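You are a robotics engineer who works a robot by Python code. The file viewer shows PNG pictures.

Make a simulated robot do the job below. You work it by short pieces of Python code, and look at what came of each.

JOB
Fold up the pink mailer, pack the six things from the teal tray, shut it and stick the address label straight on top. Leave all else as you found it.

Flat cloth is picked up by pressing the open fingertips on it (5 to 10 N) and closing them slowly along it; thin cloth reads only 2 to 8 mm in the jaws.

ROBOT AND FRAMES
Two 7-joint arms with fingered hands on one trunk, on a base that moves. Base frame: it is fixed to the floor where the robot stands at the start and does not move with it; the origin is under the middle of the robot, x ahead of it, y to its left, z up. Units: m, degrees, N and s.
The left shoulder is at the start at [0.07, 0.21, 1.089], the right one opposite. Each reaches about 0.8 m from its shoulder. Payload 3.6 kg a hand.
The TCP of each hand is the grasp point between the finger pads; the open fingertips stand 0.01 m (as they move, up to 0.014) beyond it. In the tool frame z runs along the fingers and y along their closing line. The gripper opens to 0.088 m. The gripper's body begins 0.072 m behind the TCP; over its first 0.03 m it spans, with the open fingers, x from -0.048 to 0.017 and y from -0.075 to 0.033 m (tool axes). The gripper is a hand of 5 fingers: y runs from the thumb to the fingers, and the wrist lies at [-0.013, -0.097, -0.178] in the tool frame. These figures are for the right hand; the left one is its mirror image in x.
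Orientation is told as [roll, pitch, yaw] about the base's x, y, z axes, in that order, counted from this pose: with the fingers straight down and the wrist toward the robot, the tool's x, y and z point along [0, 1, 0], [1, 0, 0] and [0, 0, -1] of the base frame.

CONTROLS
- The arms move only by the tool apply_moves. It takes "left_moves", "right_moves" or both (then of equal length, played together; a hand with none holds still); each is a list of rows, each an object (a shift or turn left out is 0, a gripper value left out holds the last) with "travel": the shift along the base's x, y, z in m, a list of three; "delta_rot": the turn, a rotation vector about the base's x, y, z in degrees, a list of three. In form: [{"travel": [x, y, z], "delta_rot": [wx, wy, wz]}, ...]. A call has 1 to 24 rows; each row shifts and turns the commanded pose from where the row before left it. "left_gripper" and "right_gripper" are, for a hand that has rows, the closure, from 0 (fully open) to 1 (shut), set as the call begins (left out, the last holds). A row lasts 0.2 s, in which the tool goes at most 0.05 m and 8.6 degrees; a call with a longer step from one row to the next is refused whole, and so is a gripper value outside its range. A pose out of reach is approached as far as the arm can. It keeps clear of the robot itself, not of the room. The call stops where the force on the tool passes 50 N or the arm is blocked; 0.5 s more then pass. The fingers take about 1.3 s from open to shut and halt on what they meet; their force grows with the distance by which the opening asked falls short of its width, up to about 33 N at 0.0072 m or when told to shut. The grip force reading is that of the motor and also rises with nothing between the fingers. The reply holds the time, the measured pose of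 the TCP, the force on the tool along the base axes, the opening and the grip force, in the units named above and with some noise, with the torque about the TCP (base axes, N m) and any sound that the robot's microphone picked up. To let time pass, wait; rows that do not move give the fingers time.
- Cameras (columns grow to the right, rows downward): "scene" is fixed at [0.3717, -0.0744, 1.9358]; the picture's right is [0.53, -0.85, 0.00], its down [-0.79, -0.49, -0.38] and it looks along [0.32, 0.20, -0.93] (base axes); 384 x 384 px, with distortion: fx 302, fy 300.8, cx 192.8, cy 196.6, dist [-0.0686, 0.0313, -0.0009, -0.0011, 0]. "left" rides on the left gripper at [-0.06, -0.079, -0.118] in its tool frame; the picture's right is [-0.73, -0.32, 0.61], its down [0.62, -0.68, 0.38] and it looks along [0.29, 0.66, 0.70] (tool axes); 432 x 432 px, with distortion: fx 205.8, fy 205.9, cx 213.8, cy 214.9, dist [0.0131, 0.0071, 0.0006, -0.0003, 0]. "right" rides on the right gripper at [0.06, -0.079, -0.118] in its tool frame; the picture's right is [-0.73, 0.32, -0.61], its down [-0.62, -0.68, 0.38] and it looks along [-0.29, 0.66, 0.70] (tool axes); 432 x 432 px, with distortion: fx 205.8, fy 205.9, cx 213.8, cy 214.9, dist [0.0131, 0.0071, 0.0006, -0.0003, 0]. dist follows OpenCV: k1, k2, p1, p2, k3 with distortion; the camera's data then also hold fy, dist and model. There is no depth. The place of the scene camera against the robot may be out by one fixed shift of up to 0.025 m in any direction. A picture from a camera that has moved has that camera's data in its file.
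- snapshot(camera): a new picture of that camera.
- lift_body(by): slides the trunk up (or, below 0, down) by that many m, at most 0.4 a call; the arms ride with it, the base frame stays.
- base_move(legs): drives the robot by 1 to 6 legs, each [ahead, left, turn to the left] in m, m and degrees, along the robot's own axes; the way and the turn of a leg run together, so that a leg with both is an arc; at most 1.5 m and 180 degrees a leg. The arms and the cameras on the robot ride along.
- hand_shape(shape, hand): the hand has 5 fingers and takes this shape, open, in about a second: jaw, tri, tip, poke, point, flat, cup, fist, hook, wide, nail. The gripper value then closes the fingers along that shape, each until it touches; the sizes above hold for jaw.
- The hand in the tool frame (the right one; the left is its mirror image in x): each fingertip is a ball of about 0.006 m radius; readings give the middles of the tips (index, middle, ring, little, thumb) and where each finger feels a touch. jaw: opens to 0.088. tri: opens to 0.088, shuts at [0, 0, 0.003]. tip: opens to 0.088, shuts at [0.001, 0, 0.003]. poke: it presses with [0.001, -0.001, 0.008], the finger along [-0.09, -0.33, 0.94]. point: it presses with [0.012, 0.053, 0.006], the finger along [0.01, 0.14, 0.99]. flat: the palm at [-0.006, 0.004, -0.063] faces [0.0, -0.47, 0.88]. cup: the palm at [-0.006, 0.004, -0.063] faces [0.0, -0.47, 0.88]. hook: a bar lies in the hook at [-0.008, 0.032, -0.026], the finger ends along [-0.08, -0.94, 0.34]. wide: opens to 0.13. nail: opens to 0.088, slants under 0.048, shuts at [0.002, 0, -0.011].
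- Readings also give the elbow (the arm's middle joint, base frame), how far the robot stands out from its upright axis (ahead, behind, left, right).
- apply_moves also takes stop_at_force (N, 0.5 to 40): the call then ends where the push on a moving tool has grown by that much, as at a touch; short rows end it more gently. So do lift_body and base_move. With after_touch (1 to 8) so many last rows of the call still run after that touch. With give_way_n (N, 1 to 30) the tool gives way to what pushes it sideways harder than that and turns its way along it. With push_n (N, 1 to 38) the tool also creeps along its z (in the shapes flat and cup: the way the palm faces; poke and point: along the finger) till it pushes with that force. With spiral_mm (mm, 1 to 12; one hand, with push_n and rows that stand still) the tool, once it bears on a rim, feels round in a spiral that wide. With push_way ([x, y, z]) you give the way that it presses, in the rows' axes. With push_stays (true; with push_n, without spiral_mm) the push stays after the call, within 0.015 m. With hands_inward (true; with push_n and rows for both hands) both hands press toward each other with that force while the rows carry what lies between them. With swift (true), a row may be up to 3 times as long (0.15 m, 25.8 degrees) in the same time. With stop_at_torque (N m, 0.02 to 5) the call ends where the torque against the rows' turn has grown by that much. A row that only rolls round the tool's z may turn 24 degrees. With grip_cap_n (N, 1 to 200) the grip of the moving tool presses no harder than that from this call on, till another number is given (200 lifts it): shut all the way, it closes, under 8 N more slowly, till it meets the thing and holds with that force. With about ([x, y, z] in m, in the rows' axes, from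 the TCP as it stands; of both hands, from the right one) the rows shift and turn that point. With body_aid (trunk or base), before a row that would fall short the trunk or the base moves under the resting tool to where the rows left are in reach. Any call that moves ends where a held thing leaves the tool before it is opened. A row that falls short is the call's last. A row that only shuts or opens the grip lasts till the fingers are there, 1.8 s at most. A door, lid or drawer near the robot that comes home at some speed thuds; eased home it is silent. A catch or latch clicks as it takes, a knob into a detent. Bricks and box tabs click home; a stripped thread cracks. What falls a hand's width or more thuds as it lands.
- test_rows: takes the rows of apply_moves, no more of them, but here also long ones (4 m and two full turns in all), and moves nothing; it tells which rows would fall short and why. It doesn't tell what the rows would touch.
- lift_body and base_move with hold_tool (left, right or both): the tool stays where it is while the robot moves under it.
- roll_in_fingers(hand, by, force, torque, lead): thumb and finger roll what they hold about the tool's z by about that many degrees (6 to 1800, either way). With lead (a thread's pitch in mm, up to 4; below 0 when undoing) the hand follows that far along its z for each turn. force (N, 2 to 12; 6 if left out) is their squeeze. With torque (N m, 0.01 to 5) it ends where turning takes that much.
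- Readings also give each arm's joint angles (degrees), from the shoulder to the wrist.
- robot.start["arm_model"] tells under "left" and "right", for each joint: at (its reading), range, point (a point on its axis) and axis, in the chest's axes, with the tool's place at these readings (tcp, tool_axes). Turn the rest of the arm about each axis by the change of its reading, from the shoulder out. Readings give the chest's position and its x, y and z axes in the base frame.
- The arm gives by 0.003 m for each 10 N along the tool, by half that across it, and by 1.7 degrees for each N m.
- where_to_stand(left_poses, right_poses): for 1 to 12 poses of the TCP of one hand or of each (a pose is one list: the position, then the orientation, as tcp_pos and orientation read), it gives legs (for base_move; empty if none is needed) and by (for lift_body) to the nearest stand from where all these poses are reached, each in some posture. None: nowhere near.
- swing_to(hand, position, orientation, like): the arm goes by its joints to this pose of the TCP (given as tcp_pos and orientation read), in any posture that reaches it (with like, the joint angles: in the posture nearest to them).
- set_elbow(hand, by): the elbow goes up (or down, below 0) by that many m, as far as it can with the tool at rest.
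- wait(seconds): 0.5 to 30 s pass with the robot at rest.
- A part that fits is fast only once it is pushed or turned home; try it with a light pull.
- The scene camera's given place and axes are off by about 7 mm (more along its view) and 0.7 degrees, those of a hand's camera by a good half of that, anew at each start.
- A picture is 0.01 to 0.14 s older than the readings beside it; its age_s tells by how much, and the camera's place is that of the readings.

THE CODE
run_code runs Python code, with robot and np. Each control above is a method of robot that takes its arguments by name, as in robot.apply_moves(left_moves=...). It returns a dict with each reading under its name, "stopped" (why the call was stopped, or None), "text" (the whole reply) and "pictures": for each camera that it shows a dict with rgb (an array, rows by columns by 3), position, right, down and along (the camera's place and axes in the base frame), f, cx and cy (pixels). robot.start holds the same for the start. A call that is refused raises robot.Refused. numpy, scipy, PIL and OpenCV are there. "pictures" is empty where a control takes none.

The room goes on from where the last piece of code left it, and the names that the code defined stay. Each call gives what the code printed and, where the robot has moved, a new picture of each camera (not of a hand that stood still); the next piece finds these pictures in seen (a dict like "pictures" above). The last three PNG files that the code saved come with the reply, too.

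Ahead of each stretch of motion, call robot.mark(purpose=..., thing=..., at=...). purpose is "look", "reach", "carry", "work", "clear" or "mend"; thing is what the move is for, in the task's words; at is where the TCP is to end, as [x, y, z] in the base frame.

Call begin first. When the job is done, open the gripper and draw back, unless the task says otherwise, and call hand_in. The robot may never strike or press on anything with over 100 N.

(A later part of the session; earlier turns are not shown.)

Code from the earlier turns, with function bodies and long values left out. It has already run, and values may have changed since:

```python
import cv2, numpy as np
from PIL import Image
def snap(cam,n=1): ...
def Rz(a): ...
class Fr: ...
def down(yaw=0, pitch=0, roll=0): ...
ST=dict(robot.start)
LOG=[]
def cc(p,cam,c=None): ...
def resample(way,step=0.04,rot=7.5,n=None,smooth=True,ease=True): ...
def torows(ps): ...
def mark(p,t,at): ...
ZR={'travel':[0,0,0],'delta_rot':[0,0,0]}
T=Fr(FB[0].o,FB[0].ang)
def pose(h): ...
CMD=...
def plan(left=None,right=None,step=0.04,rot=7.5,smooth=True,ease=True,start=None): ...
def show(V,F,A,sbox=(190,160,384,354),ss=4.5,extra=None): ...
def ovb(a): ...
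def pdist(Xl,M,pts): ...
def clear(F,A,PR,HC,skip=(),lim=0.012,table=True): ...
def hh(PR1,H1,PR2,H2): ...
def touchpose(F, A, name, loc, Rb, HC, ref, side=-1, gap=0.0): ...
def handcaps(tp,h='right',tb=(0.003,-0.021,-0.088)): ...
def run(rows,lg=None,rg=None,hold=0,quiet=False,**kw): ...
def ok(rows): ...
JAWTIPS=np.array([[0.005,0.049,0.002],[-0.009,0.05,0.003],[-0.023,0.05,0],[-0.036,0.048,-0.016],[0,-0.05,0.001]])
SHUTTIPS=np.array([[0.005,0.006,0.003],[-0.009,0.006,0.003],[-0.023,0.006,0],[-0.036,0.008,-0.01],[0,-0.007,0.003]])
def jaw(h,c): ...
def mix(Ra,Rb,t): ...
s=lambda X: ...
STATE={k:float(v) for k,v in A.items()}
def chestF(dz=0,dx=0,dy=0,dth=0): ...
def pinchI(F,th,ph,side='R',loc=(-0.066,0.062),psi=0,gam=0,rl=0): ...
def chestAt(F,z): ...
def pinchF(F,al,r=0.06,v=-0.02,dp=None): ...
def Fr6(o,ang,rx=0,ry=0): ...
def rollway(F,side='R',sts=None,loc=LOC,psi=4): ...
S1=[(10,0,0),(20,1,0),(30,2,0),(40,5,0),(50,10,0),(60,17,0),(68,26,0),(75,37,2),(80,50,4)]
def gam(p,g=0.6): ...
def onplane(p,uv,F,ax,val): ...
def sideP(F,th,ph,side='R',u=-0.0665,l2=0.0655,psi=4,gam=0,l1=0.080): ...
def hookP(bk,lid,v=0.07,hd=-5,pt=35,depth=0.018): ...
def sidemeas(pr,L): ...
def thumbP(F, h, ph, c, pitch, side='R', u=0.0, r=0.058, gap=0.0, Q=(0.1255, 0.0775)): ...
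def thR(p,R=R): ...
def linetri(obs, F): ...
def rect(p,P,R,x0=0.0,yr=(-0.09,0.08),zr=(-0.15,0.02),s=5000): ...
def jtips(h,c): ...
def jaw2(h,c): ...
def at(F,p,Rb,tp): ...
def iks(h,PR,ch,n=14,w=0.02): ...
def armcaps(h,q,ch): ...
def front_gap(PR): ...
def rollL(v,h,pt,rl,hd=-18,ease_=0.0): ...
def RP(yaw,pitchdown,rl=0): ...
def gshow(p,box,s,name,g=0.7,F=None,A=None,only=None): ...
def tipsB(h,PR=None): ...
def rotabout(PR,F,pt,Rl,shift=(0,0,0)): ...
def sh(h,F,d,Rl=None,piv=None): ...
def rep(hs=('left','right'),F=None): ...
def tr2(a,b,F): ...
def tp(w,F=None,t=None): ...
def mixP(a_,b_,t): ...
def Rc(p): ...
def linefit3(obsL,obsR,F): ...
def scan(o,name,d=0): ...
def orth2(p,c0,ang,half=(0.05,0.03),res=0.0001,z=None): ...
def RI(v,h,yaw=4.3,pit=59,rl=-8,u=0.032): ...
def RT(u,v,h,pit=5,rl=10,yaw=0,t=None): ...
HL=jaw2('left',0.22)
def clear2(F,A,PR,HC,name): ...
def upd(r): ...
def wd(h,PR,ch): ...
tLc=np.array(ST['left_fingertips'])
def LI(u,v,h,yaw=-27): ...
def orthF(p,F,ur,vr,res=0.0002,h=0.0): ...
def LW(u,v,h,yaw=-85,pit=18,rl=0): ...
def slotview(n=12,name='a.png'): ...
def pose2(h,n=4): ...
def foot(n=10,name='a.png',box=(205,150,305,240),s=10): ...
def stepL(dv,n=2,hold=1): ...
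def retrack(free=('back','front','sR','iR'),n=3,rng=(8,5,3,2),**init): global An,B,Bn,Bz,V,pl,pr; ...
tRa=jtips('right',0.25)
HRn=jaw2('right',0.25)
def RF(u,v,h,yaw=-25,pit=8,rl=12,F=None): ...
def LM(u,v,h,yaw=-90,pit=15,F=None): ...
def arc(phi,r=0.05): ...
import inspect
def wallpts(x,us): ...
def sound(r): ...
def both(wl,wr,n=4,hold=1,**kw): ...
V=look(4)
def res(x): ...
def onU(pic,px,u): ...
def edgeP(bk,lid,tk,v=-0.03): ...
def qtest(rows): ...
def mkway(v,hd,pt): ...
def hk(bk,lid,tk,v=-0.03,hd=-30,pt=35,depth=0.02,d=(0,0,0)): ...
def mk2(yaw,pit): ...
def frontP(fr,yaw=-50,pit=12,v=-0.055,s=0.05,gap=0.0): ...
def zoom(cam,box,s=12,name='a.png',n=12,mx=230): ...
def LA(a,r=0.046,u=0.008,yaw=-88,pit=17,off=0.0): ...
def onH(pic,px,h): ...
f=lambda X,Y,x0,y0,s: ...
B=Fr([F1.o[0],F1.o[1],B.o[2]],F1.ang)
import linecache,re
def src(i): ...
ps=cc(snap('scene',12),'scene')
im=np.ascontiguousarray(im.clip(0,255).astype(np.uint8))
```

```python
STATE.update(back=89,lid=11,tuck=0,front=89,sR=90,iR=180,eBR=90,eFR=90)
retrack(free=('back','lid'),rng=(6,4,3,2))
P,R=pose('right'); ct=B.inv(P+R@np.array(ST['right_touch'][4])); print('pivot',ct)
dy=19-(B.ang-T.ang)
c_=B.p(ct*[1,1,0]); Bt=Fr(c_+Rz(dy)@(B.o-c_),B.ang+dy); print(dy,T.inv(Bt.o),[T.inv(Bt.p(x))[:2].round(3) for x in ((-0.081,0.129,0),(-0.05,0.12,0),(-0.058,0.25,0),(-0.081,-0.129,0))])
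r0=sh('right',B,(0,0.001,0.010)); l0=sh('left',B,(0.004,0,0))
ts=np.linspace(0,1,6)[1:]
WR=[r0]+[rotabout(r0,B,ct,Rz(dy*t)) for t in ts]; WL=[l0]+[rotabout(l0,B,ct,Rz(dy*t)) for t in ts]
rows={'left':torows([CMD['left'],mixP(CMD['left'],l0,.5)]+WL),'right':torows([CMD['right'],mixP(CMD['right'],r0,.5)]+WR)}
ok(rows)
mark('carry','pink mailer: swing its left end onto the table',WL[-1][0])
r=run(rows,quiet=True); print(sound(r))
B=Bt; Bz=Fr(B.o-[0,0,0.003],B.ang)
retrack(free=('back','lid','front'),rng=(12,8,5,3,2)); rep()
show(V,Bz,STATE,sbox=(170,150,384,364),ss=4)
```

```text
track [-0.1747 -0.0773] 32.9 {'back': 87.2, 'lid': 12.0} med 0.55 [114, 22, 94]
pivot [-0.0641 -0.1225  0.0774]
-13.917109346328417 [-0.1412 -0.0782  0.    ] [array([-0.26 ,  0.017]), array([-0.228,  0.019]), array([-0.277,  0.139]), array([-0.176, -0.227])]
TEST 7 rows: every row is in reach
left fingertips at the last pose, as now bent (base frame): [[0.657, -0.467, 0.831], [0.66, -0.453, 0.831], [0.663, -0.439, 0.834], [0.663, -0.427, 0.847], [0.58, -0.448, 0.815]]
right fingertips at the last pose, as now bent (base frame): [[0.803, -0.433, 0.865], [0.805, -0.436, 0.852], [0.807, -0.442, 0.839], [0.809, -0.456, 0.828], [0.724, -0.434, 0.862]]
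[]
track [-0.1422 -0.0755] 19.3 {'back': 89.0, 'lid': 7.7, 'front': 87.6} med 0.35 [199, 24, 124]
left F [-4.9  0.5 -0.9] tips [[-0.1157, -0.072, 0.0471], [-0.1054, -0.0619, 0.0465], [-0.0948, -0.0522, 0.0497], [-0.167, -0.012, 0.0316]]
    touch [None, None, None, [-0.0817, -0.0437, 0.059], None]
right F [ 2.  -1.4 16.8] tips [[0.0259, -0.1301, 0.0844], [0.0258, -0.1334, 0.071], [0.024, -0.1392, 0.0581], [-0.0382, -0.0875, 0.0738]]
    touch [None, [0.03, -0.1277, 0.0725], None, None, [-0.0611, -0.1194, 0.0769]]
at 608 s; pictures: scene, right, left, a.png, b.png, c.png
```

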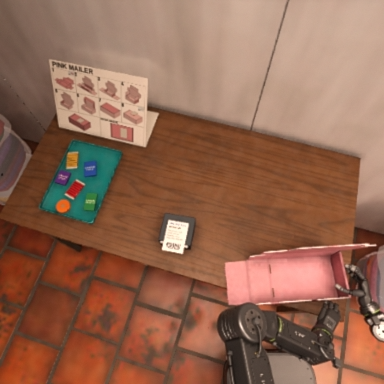

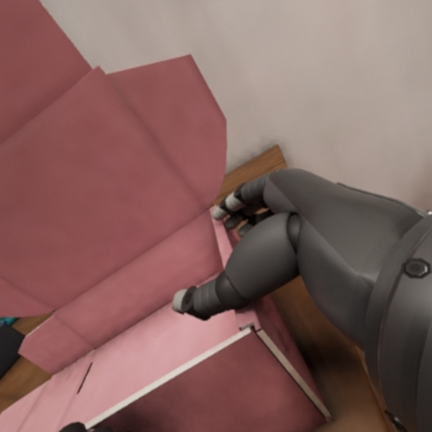

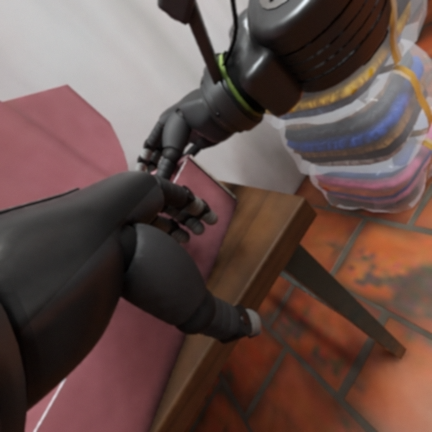

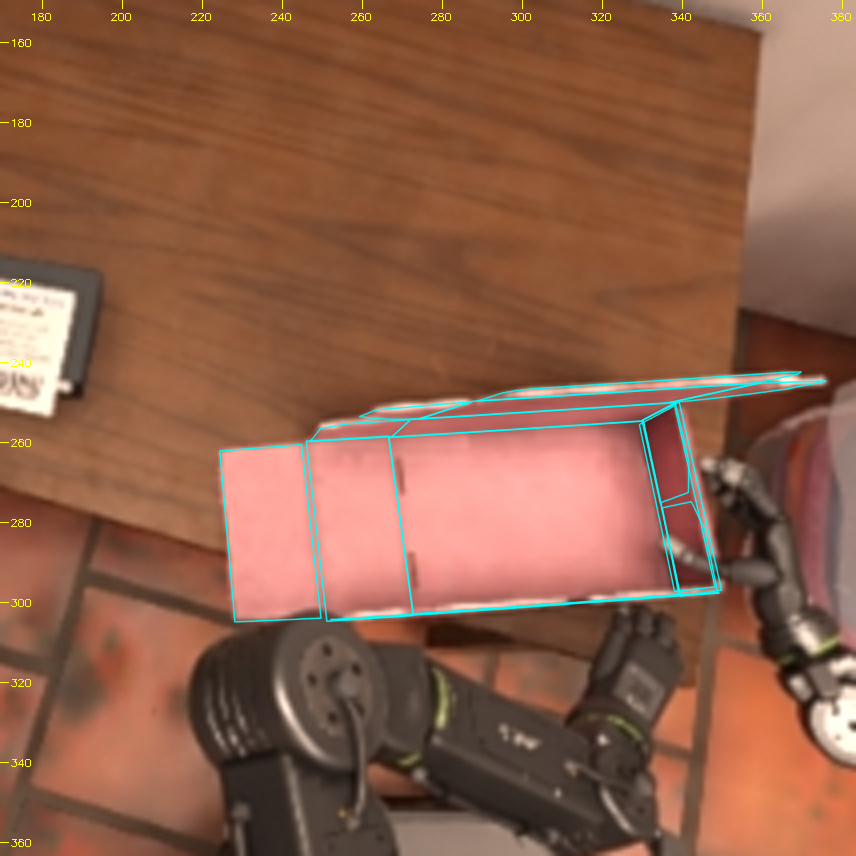

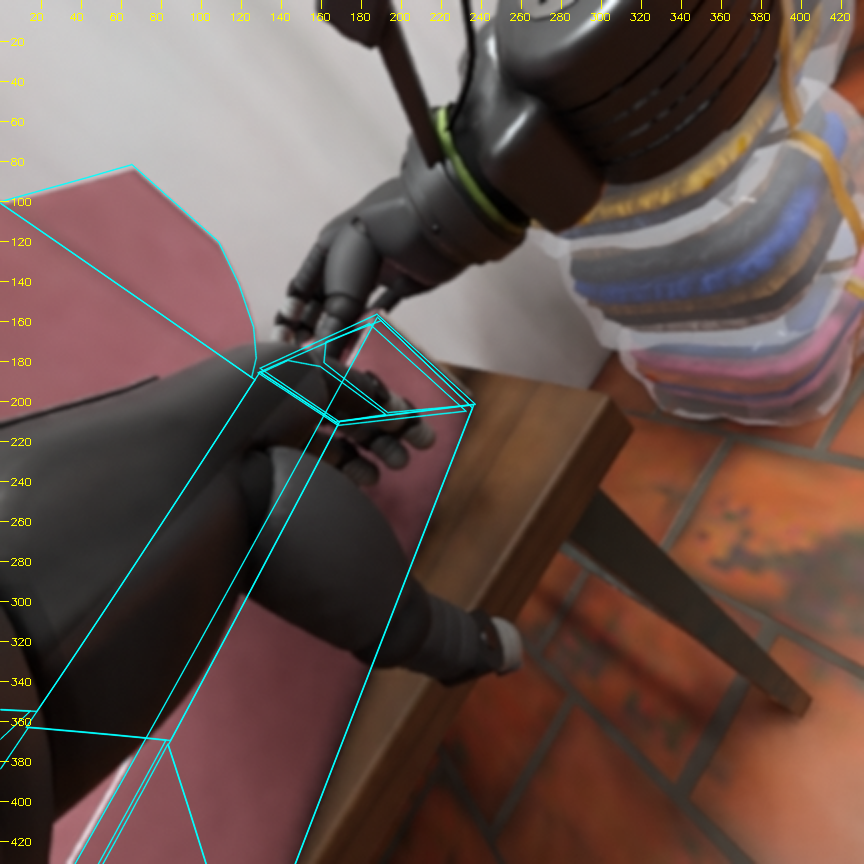

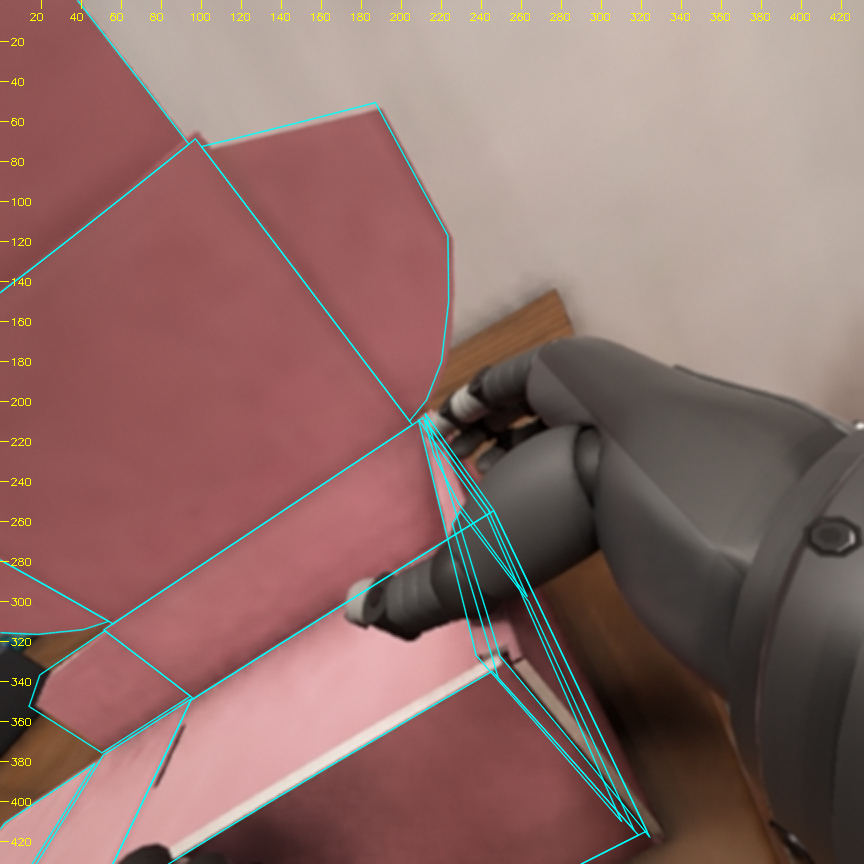

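```python
STATE.update(front=89)
def lidP(ld,bk=88,hd=-30,pt=50,s=0.10,v=0.06,gap=0.0):
    return touchpose(Bz,{**STATE,'lid':ld,'back':bk},'lid',(s,v),down(hd,pt,0),HL,tLc[1],side=1,gap=gap)
for ld in (7.7,-10,-28): w,c=lidP(ld); print(ld,c,tp(w,B,tLc)[[1,4]].round(3).tolist(),clear(Bz,{**STATE,'lid':ld,'back':88},w,HL,lim=0.02))
l0=lidP(7.7,89,gap=0.012)[0]
wayA=[sh('left',B,(-0.012,0.004,0.01)),at(B,(-0.112,-0.035,0.12),down(-46,18,0),tLc[1]),at(B,(-0.04,0.025,0.185),down(-35,36,0),tLc[1]),l0]
push=[lidP(ld)[0] for ld in (5,-6,-17,-28)]
for w in resample([CMD['left']]+wayA,0.025,7)[1:]: print(tp(w,B,tLc)[1].round(3),clear(Bz,STATE,w,HL,lim=0.015),hh(w,HL,pose('right'),HRn)[0])
print(qtest(plan(left=wayA+push)))
```

```text
7.7 ('f2', array([102.,  74.])) [[0.063, 0.06, 0.173], [0.012, 0.078, 0.111]] {'lid': (0, 'f2'), 'dL': (18, 'f3m')}
-10 ('f2', array([103.,  74.])) [[0.094, 0.06, 0.174], [0.043, 0.078, 0.113]] {'lid': (0, 'f2'), 'dL': (20, 'f3')}
-28 ('f2', array([104.,  74.])) [[0.126, 0.06, 0.166], [0.075, 0.078, 0.104]] {'lid': (0, 'f2')}
[-0.112 -0.06   0.054] {'front': (7, 'f3')} 60
[-0.118 -0.053  0.077] {} 69
[-0.116 -0.044  0.101] {} 76
[-0.111 -0.033  0.123] {} 86
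[-0.099 -0.02   0.144] {} 103
[-0.084 -0.007  0.161] {} 117
[-0.066  0.007  0.175] {} 128
[-0.047  0.02   0.184] {} 139
[-0.026  0.033  0.186] {} 148
[-0.005  0.043  0.185] {} 156
[0.017 0.05  0.181] {} 156
[0.037 0.057 0.175] {} 159
[0.048 0.06  0.171] {'lid': (12, 'f2')} 162
every row is in reach
at 608 s; pictures: scene
```

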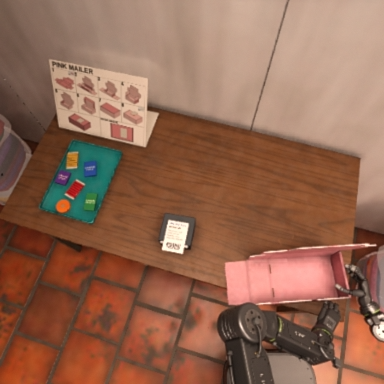

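```python
back_=[lidP(-14)[0],lidP(0)[0],lidP(4,gap=0.006)[0]]
rows=plan(left=wayA)['left']+plan(left=push,step=0.018,start={'left':l0})['left']+[ZR]*2+plan(left=back_,step=0.018,start={'left':push[-1]})['left']
ok({'left':rows})
mark('work','pink mailer: bend the lid back out of the way',push[-1][0])
r=run({'left':rows},quiet=True); print(r['time_s'],sound(r))
retrack(free=('back','lid','front'),lid=-3,rng=(12,8,5,3,2)); rep()
show(V,Bz,STATE,sbox=(170,150,384,364),ss=4)
```

```text
TEST 22 rows: every row is in reach
left fingertips at the last pose, as now bent (base frame): [[0.725, -0.271, 0.957], [0.723, -0.257, 0.957], [0.72, -0.242, 0.96], [0.71, -0.231, 0.967], [0.672, -0.271, 0.895]]
614.2 []
track [-0.1427 -0.0745] 19.1 {'back': 84.5, 'lid': -5.3, 'front': 88.0} med 0.49 [205, 58, 88]
left F [ 0.1 -0.4  0.7] tips [[0.0539, 0.0462, 0.1752], [0.0614, 0.0586, 0.1746], [0.0667, 0.0721, 0.178], [0.0107, 0.0765, 0.1145]]
    touch [None, None, None, None, None]
right F [-0.2  0.4 15.5] tips [[0.0256, -0.1308, 0.0853], [0.0252, -0.1337, 0.0726], [0.0237, -0.1399, 0.059], [-0.0389, -0.0868, 0.0748]]
    touch [None, [0.0288, -0.1286, 0.0736], None, None, [-0.0614, -0.1214, 0.0785]]
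at 614 s; pictures: scene, left, a.png, b.png, c.png
```

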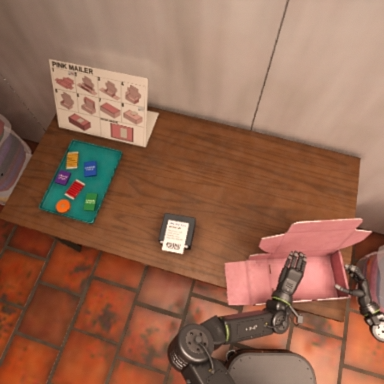

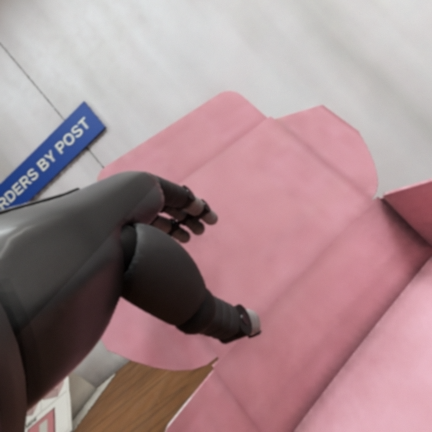

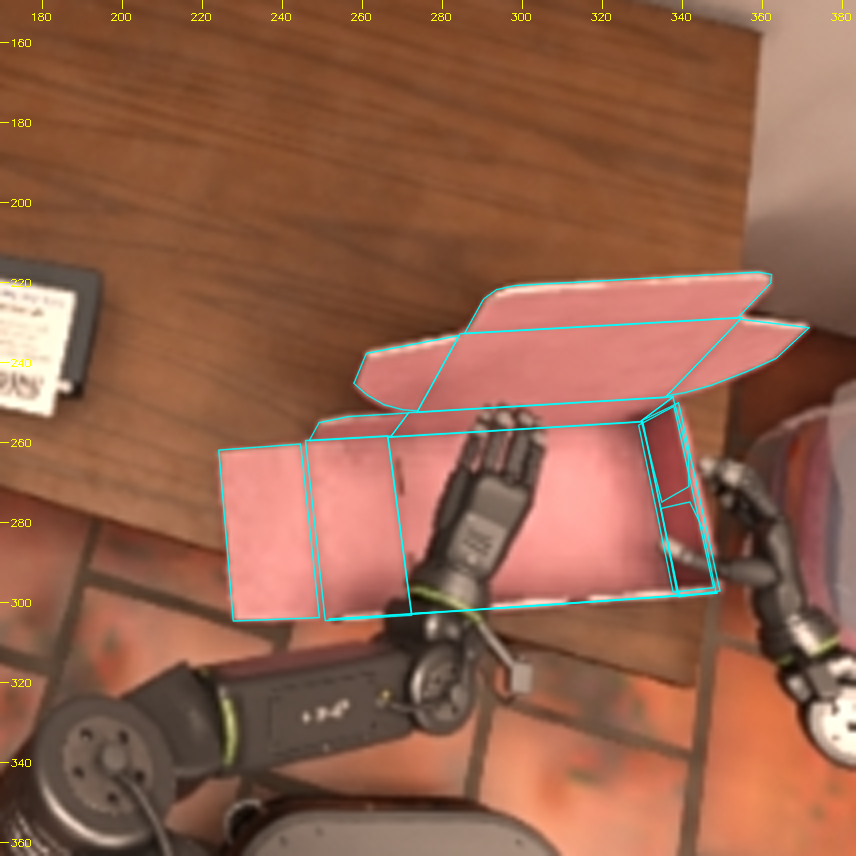

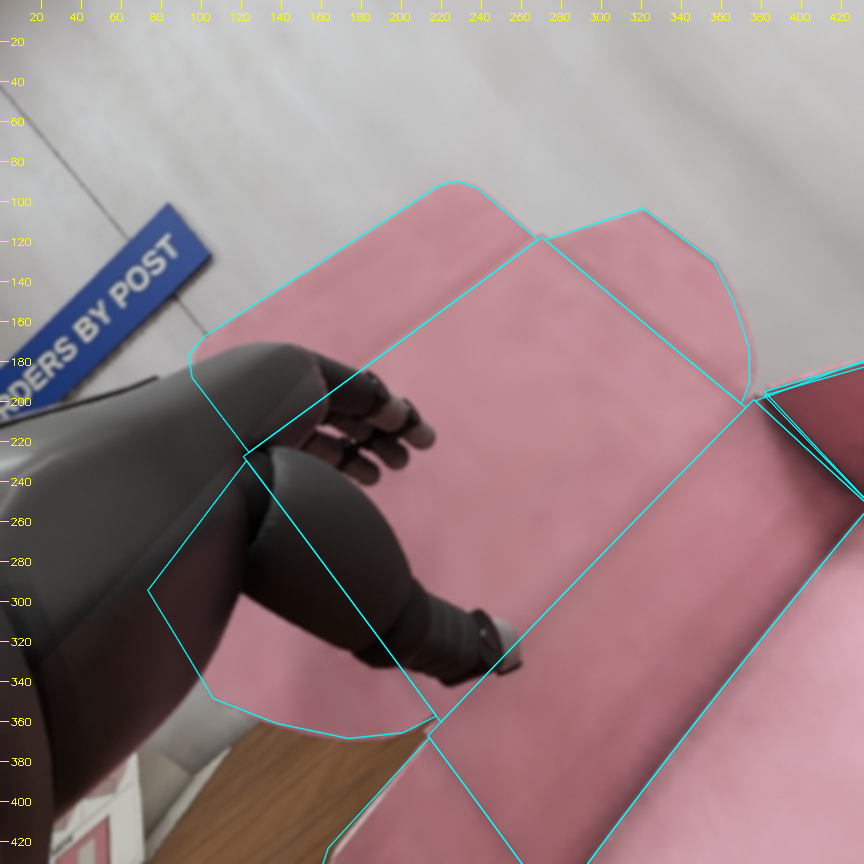

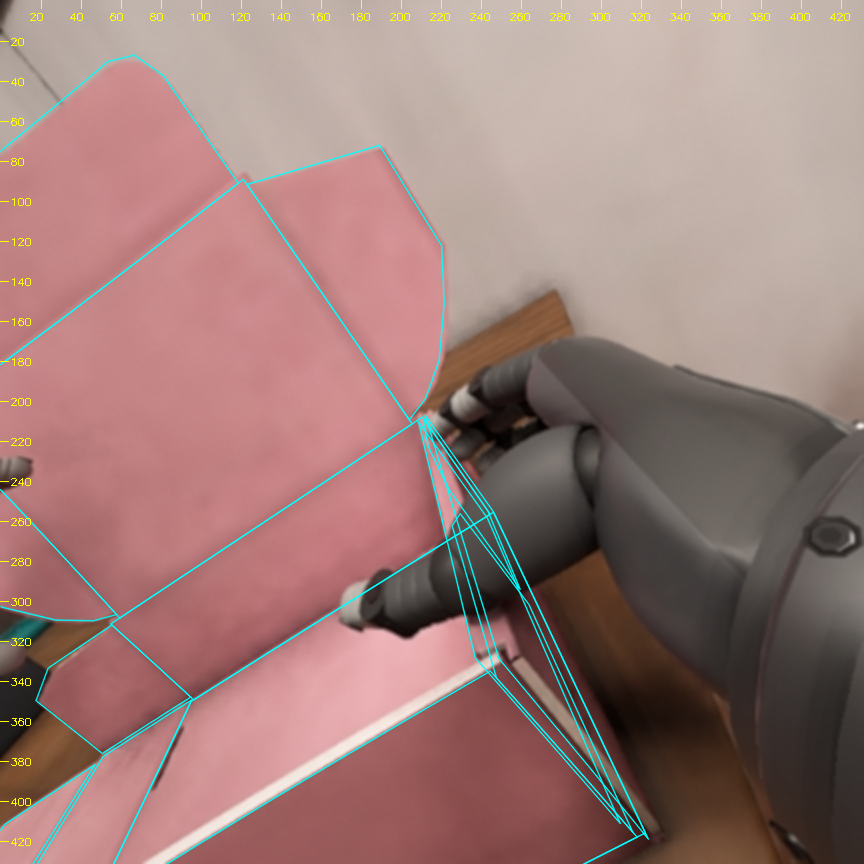

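```python
STATE.update(back=85.5,lid=-6.5,front=88)
def LP(yaw,pit,rl=0):   # left sideways hand, mirror of RP: yaw>0 swings the fingers' direction toward the lid
    M=np.diag([1,-1,1.]); return M@RP(-yaw,pit,rl)@np.diag([-1,1,1.])
print(LP(0,22).round(3))
HL0=jaw2('left',0); tL0=jtips('left',0); HR25=jaw2('right',0.25)
def earB(psi,bk=88,yaw=0,r=0.055,hgt=0.05):
    return touchpose(Bz,{**STATE,'back':bk,'eBL':psi},'eBL',(hgt,r),LP(yaw,22),HL0,tL0[1],side=-1)
be=[]
for psi,yaw,r_ in [(0,0,.058),(15,0,.058),(30,0,.056),(45,0,.054),(60,0,.052),(75,0,.05),(90,0,.05),(105,0,.05),(120,2,.052),(135,5,.054),(147,7,.056)]:
    w,c=earB(psi,86 if psi==0 else 88,yaw,r_); be.append(w)
    print(psi,c,tp(w,B,tL0)[[0,3,4]].round(3).tolist(),clear(Bz,{**STATE,'eBL':psi,'back':88},w,HL0,skip=('eBL',),lim=0.012))
RH=at(B,(-0.012,-0.062,0.0),down(86,17,0),tRa[4])
print('R hold',tp(RH,B,tRa).round(3).tolist(),clear(Bz,STATE,RH,HR25,lim=0.02),min(hh(w,HL0,RH,HR25) for w in be))
```

```text
[[ 0.     1.     0.   ]
 [ 0.375  0.    -0.927]
 [-0.927  0.    -0.375]]
0 ('f0m', array([72., 72.])) [[0.094, 0.176, 0.06], [0.093, 0.208, 0.028], [-0.005, 0.178, 0.055]] {}
15 ('f0', array([63., 54.])) [[0.076, 0.176, 0.061], [0.075, 0.208, 0.029], [-0.023, 0.179, 0.056]] {}
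30 ('f0', array([63., 53.])) [[0.063, 0.171, 0.061], [0.062, 0.203, 0.03], [-0.036, 0.174, 0.057]] {}
45 ('f0', array([63., 52.])) [[0.052, 0.164, 0.061], [0.051, 0.196, 0.03], [-0.047, 0.167, 0.057]] {}
60 ('f0', array([63., 51.])) [[0.042, 0.154, 0.062], [0.041, 0.186, 0.03], [-0.057, 0.156, 0.057]] {}
75 ('f0', array([63., 50.])) [[0.036, 0.142, 0.062], [0.035, 0.174, 0.031], [-0.063, 0.145, 0.058]] {}
90 ('f0', array([63., 51.])) [[0.032, 0.129, 0.062], [0.031, 0.161, 0.031], [-0.067, 0.132, 0.058]] {'front': (10, 't0'), 'eFL': (8, 't0')}
105 ('f0', array([63., 53.])) [[0.03, 0.115, 0.062], [0.029, 0.147, 0.031], [-0.069, 0.118, 0.058]] {'front': (7, 't0'), 'eFL': (8, 't')}
120 ('f0', array([63., 55.])) [[0.031, 0.101, 0.062], [0.029, 0.133, 0.031], [-0.068, 0.1, 0.058]] {'front': (8, 't0'), 'eFL': (12, 't')}
135 ('f0', array([63., 58.])) [[0.037, 0.086, 0.062], [0.033, 0.118, 0.031], [-0.062, 0.08, 0.058]] {'eFL': (1, 'flange')}
147 ('f0', array([63., 60.])) [[0.044, 0.076, 0.062], [0.039, 0.107, 0.03], [-0.055, 0.066, 0.057]] {'eFL': (-6, 'flange')}
R hold [[-0.012, 0.013, 0.022], [0.002, 0.012, 0.021], [0.016, 0.011, 0.024], [0.029, 0.005, 0.038], [-0.012, -0.062, 0.0]] {'bottom': (-5, 't0'), 'eFR': (19, 'flange'), 'sR': (11, 'flange'), 'iR': (11, 'flange'), 'table': (-6, 't0')} (55, 't0', 'f0m')
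at 614 s; pictures: none, as the robot has not moved
```

```python
def earB(psi,bk=88,yaw=0,r=0.055,hgt=0.049,pit=26):
    return touchpose(Bz,{**STATE,'back':bk,'eBL':psi},'eBL',(hgt,r),LP(yaw,pit),HL0,tL0[1],side=-1)
be=[]
for psi,r_ in [(0,.056),(15,.058),(30,.056),(45,.054),(60,.052),(75,.05),(90,.05),(105,.05),(120,.052),(135,.054),(147,.056)]:
    w,c=earB(psi,86 if psi==0 else 88,0,r_); be.append(w)
    print(psi,c,tp(w,B,tL0)[[0,3,4]].round(3).tolist(),clear(Bz,{**STATE,'eBL':psi,'back':88},w,HL0,skip=('eBL',),lim=0.012))
def earF(psi,r=0.055,hgt=0.056,yaw=0,pit=26):
    return touchpose(Bz,{**STATE,'front':89,'eFL':psi},'eFL',(-hgt,r),LP(yaw,pit),HL0,tL0[4],side=-1)
fe=[]
for psi,r_ in [(0,.056),(15,.056),(30,.053),(45,.05),(60,.046),(75,.04),(90,.038),(105,.04),(120,.046),(135,.054),(147,.056)]:
    w,c=earF(psi,r_); fe.append(w)
    print(psi,c,tp(w,B,tL0)[[0,3,4]].round(3).tolist(),clear(Bz,{**STATE,'eFL':psi,'eBL':90},w,HL0,skip=('eFL',),lim=0.012))
def shw(w,d): return (w[0]+B.R@np.array(d),w[1])
appL=[(B.p([0.02,0.13,0.16]),mix(CMD['left'][1],be[0][1],0.35)),(B.p([0.035,0.215,0.11]),mix(CMD['left'][1],be[0][1],0.8)),shw(be[0],(0.008,0.045,0.008)),shw(be[0],(0.010,0.004,0))]
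appR=[sh('right',B,(0,-0.004,0.035)),(B.p([-0.015,-0.075,0.14]),mix(CMD['right'][1],RH[1],0.55)),shw(RH,(0,0,0.075)),shw(RH,(0,0,0.012))]
rows=plan(left=appL,right=appR); n=len(rows['left'])
for wl,wr in zip(resample([CMD['left']]+appL,n=n),resample([CMD['right']]+appR,n=n)):
    print(tp(wl,B,tL0)[0].round(3),clear(Bz,STATE,wl,HL0),tp(wr,B,tRa)[4].round(3),clear(Bz,STATE,wr,HR25),hh(wl,HL0,wr,HR25)[0])
print(qtest(rows)); print(qtest(plan(left=appL+be+[shw(be[-1],(-0.01,0.1,0)),shw(fe[0],(-0.01,0.04,0))]+fe)))
```

```text
0 ('f0m', array([72., 69.])) [[0.095, 0.173, 0.058], [0.094, 0.207, 0.029], [-0.004, 0.176, 0.054]] {}
15 ('f0', array([62., 53.])) [[0.076, 0.175, 0.059], [0.075, 0.21, 0.03], [-0.023, 0.178, 0.055]] {}
30 ('f0', array([62., 52.])) [[0.063, 0.171, 0.06], [0.062, 0.205, 0.031], [-0.036, 0.174, 0.056]] {}
45 ('f0', array([62., 51.])) [[0.052, 0.163, 0.06], [0.051, 0.198, 0.031], [-0.047, 0.167, 0.056]] {}
60 ('f0', array([62., 51.])) [[0.043, 0.154, 0.06], [0.042, 0.188, 0.031], [-0.056, 0.157, 0.056]] {}
75 ('f0', array([62., 50.])) [[0.036, 0.142, 0.061], [0.035, 0.176, 0.032], [-0.063, 0.145, 0.057]] {}
90 ('f0', array([62., 51.])) [[0.032, 0.129, 0.061], [0.031, 0.163, 0.032], [-0.067, 0.132, 0.057]] {'front': (11, 't0'), 'eFL': (8, 't0')}
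105 ('f0', array([62., 53.])) [[0.03, 0.115, 0.061], [0.029, 0.15, 0.032], [-0.069, 0.119, 0.057]] {'front': (7, 't0'), 'eFL': (8, 't')}
120 ('f0', array([62., 56.])) [[0.031, 0.1, 0.061], [0.03, 0.134, 0.032], [-0.068, 0.103, 0.057]] {'front': (8, 't0'), 'eFL': (12, 't')}
135 ('f0', array([62., 59.])) [[0.036, 0.086, 0.061], [0.035, 0.12, 0.032], [-0.063, 0.089, 0.057]] {}
147 ('f0', array([62., 61.])) [[0.043, 0.075, 0.06], [0.042, 0.109, 0.031], [-0.056, 0.078, 0.056]] {'eFL': (9, 'flange')}
0 ('t', array([-67.,  74.])) [[0.003, 0.175, 0.057], [0.002, 0.209, 0.028], [-0.096, 0.178, 0.053]] {}
15 ('t', array([-65.,  71.])) [[0.023, 0.175, 0.057], [0.022, 0.209, 0.028], [-0.076, 0.178, 0.053]] {}
30 ('t0', array([-55.,  51.])) [[0.036, 0.169, 0.057], [0.035, 0.203, 0.028], [-0.063, 0.172, 0.053]] {}
45 ('t0', array([-55.,  49.])) [[0.046, 0.161, 0.058], [0.045, 0.195, 0.029], [-0.053, 0.164, 0.053]] {}
60 ('t0', array([-55.,  45.])) [[0.052, 0.15, 0.058], [0.051, 0.184, 0.029], [-0.047, 0.153, 0.054]] {}
75 ('t0', array([-55.,  40.])) [[0.053, 0.138, 0.058], [0.052, 0.173, 0.029], [-0.046, 0.142, 0.054]] {'eBL': (9, 'f0')}
90 ('t0', array([-55.,  38.])) [[0.055, 0.128, 0.058], [0.054, 0.163, 0.029], [-0.044, 0.131, 0.054]] {'eBL': (-1, 'f0')}
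105 ('t0', array([-55.,  40.])) [[0.058, 0.118, 0.058], [0.057, 0.152, 0.029], [-0.041, 0.121, 0.054]] {'eBL': (-7, 'f1')}
120 ('t0', array([-55.,  47.])) [[0.062, 0.104, 0.058], [0.061, 0.138, 0.029], [-0.037, 0.107, 0.054]] {'eBL': (-8, 'f0m')}
135 ('t0', array([-55.,  55.])) [[0.062, 0.087, 0.058], [0.061, 0.121, 0.029], [-0.037, 0.09, 0.054]] {'back': (12, 'f1m'), 'eBL': (-8, 'f1m')}
147 ('t0', array([-55.,  57.])) [[0.055, 0.077, 0.058], [0.054, 0.111, 0.029], [-0.044, 0.08, 0.054]] {'eBL': (-8, 'f1m')}
[0.06  0.045 0.182] {} [-0.04  -0.088  0.066] {'front': (12, 'tb'), 'eBR': (4, 'f1'), 'eFR': (-5, 'tm'), 'sR': (-5, 'tm'), 'iR': (-8, 'tm')} 165
[0.059 0.051 0.184] {} [-0.04  -0.09   0.085] {'eBR': (11, 'f1'), 'sR': (9, 'f1'), 'iR': (9, 'tm')} 168
[0.057 0.063 0.188] {} [-0.041 -0.094  0.104] {} 178
[0.056 0.076 0.19 ] {} [-0.043 -0.095  0.108] {} 188
[0.056 0.088 0.191] {} [-0.044 -0.096  0.111] {} 197
[0.056 0.1   0.191] {} [-0.045 -0.096  0.113] {} 205
[0.057 0.112 0.19 ] {} [-0.046 -0.096  0.115] {} 207
[0.059 0.124 0.188] {} [-0.046 -0.094  0.116] {} 208
[0.061 0.137 0.184] {} [-0.046 -0.093  0.116] {} 211
[0.063 0.151 0.178] {} [-0.045 -0.092  0.117] {} 215
[0.066 0.165 0.169] {} [-0.044 -0.09   0.116] {} 220
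[0.07  0.179 0.159] {} [-0.041 -0.089  0.116] {} 225
[0.073 0.191 0.149] {} [-0.038 -0.085  0.115] {} 228
[0.077 0.201 0.137] {} [-0.034 -0.08   0.112] {} 225
[0.081 0.209 0.125] {} [-0.03  -0.075  0.107] {} 220
[0.086 0.214 0.111] {} [-0.025 -0.069  0.101] {} 213
[0.093 0.218 0.092] {} [-0.02  -0.065  0.094] {} 208
[0.1   0.219 0.074] {} [-0.016 -0.062  0.084] {} 203
[0.105 0.211 0.063] {} [-0.012 -0.062  0.07 ] {} 190
[0.105 0.188 0.059] {'eBL': (11, 'f0')} [-0.012 -0.062  0.031] {} 163
[0.105 0.177 0.058] {'eBL': (10, 'f0m')} [-0.012 -0.062  0.012] {'bottom': (7, 't0'), 'table': (6, 't0')} 151
every row is in reach
every row is in reach
at 614 s; pictures: scene
```

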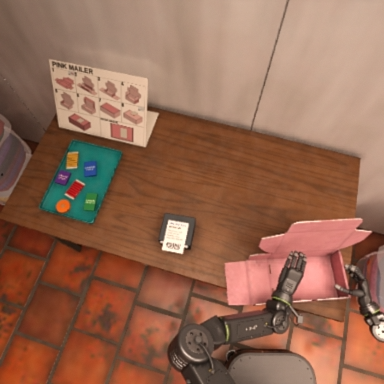

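```python
mark('reach','pink mailer: back left ear, right hand to hold the floor',appL[-1][0])
r=run(ok(rows),lg=0.0,quiet=True); print(r['time_s'],sound(r),r['left_opening'],r['right_opening'])
retrack(free=('back','lid','front'),rng=(8,5,3,2)); rep()
show(V,Bz,STATE,sbox=(170,150,384,364),ss=4)
```

```text
TEST 20 rows: every row is in reach
left fingertips at the last pose, as now bent (base frame): [[0.684, -0.143, 0.841], [0.68, -0.138, 0.828], [0.676, -0.13, 0.817], [0.666, -0.115, 0.811], [0.616, -0.187, 0.837]]
right fingertips at the last pose, as now bent (base frame): [[0.691, -0.337, 0.816], [0.703, -0.33, 0.817], [0.715, -0.323, 0.82], [0.728, -0.32, 0.832], [0.73, -0.402, 0.795]]
619.4 [] 0.0875 0.0665
track [-0.1455 -0.0756] 19.7 {'back': 82.3, 'lid': -2.4, 'front': 92.4} med 0.52 [234, 51, 71]
left F [0.8 0.3 1.2] tips [[0.1102, 0.1756, 0.0569], [0.1101, 0.1812, 0.0437], [0.1124, 0.1885, 0.0313], [0.0105, 0.1785, 0.0524]]
    touch [None, None, None, None, None]
right F [0.1 0.  0.8] tips [[-0.0068, 0.0146, 0.0328], [0.0073, 0.0139, 0.0316], [0.0207, 0.0116, 0.0359], [-0.0065, -0.062, 0.0117]]
    touch [None, None, None, None, None]
at 619 s; pictures: scene, right, left, a.png, b.png, c.png
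```

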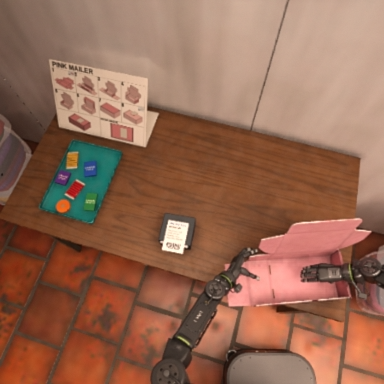

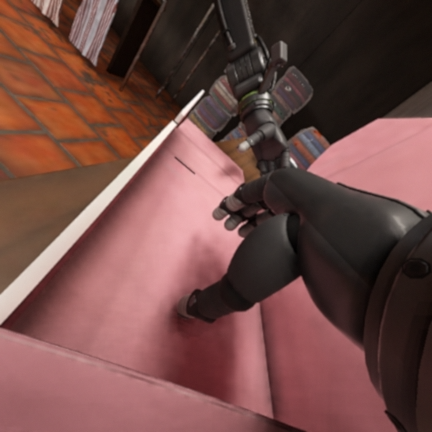

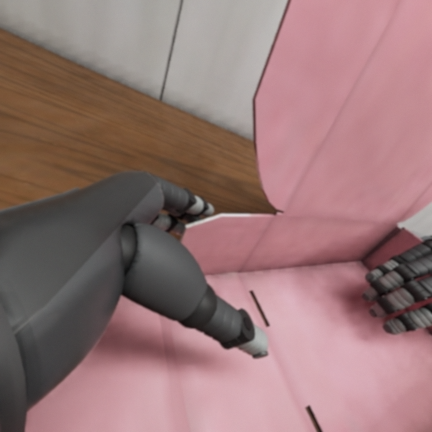

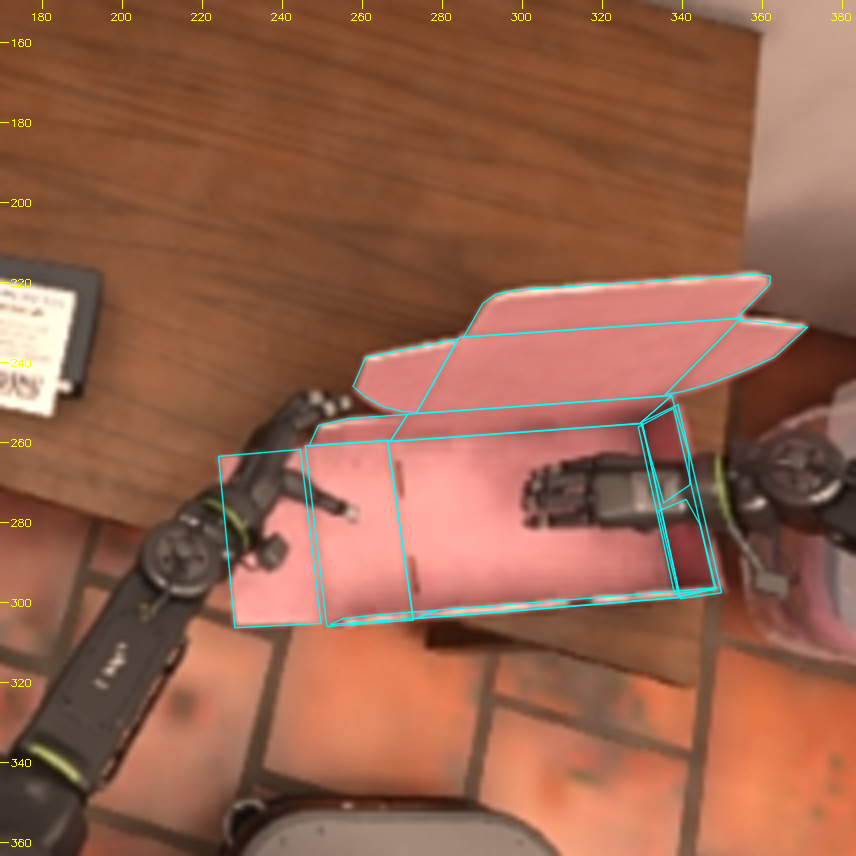

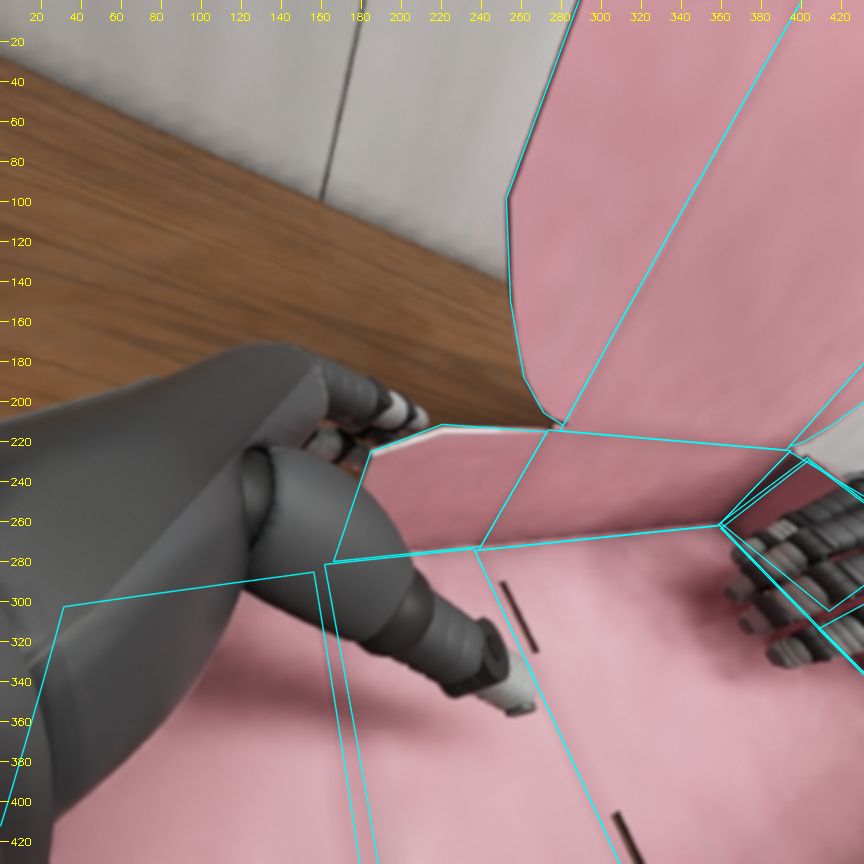

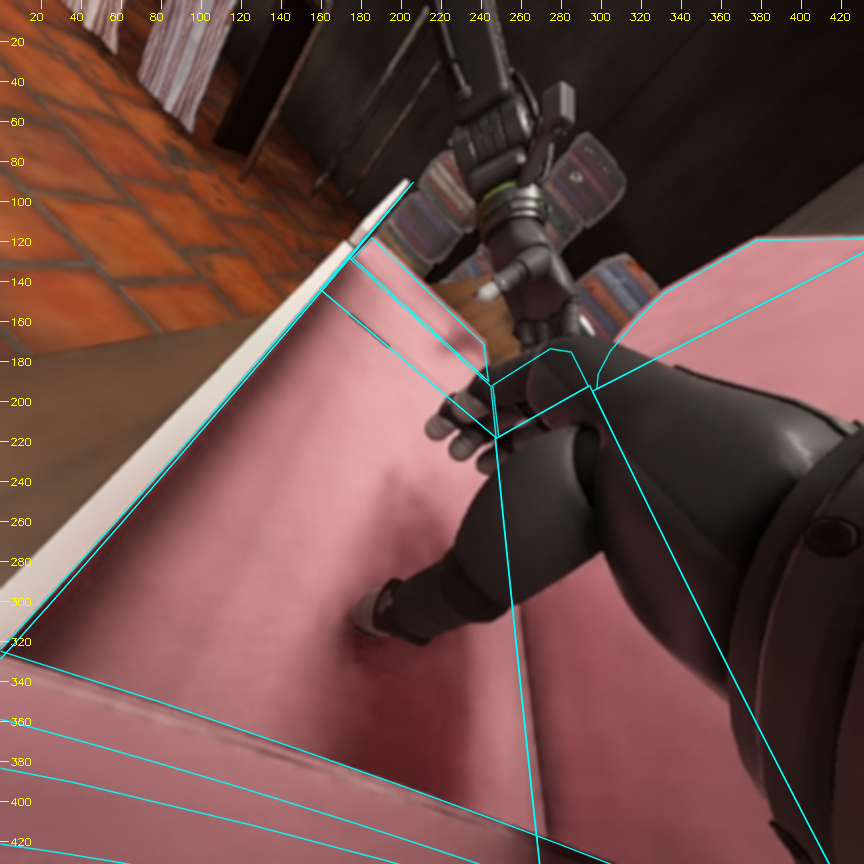

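```python
B=Fr(T.p([-0.1442,-0.0755,0]),T.ang+19.4); Bz=Fr(B.o-[0,0,0.003],B.ang); STATE.update(back=85,lid=-6,front=88)
be=[earB(psi,86 if psi==0 else 88,0,r_)[0] for psi,r_ in [(0,.056),(15,.058),(30,.056),(45,.054),(60,.052),(75,.05),(90,.05),(105,.05),(120,.052),(135,.054),(147,.056)]]
RH=sh('right',B,(0,0,-0.0115))
mark('work','pink mailer: hold the floor down',RH[0])
r=both(None,RH,n=3,hold=0)
if 6<ST['right_wrist_force'][2]<25:
    mark('work','pink mailer: fold the back left ear in',be[-1][0])
    r=run(ok(plan(left=be,step=0.016,rot=6)),hold=3,quiet=True); print(r['time_s'],sound(r)); rep()
    retrack(free=('back','lid','eBL'),eBL=146,back=88,rng=(10,8,5,3,2))
    show(V,Bz,STATE,sbox=(170,150,384,364),ss=4)
```

```text
t 620.5 [] open 0.0875 0.0677
left F [ 0.4 -0.1 -0.6] tips [[0.1071, 0.1765, 0.0567], [0.1068, 0.1821, 0.0434], [0.1091, 0.1895, 0.0311], [0.0074, 0.1788, 0.0522]]
    touch [None, None, None, None, None]
right F [-0.  -1.1 14.5] tips [[-0.0094, 0.0122, 0.0272], [0.0047, 0.0114, 0.026], [0.0182, 0.0093, 0.0304], [-0.0102, -0.0636, 0.0056]]
    touch [None, None, None, None, [-0.0133, -0.0657, -0.001]]
TEST 11 rows: every row is in reach
left fingertips at the last pose, as now bent (base frame): [[0.698, -0.257, 0.843], [0.694, -0.253, 0.83], [0.691, -0.245, 0.818], [0.676, -0.232, 0.815], [0.615, -0.313, 0.839]]
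623.9 []
left F [-0.4  1.2  0.8] tips [[0.0366, 0.0732, 0.0573], [0.042, 0.0804, 0.0454], [0.0443, 0.0878, 0.033], [-0.0574, 0.0763, 0.0541]]
    touch [None, [0.045, 0.0717, 0.0468], None, None, None]
right F [ 1.5  0.2 11.9] tips [[-0.0091, 0.0125, 0.0269], [0.005, 0.0119, 0.0257], [0.0184, 0.0097, 0.03], [-0.009, -0.0647, 0.0067]]
    touch [None, None, None, None, [-0.0123, -0.0661, -0.0018]]
track [-0.1454 -0.0757] 19.9 {'back': 83.6, 'lid': -4.3, 'eBL': 142.2} med 0.35 [179, 37, 55]
at 624 s; pictures: scene, right, left, a.png, b.png, c.png
```

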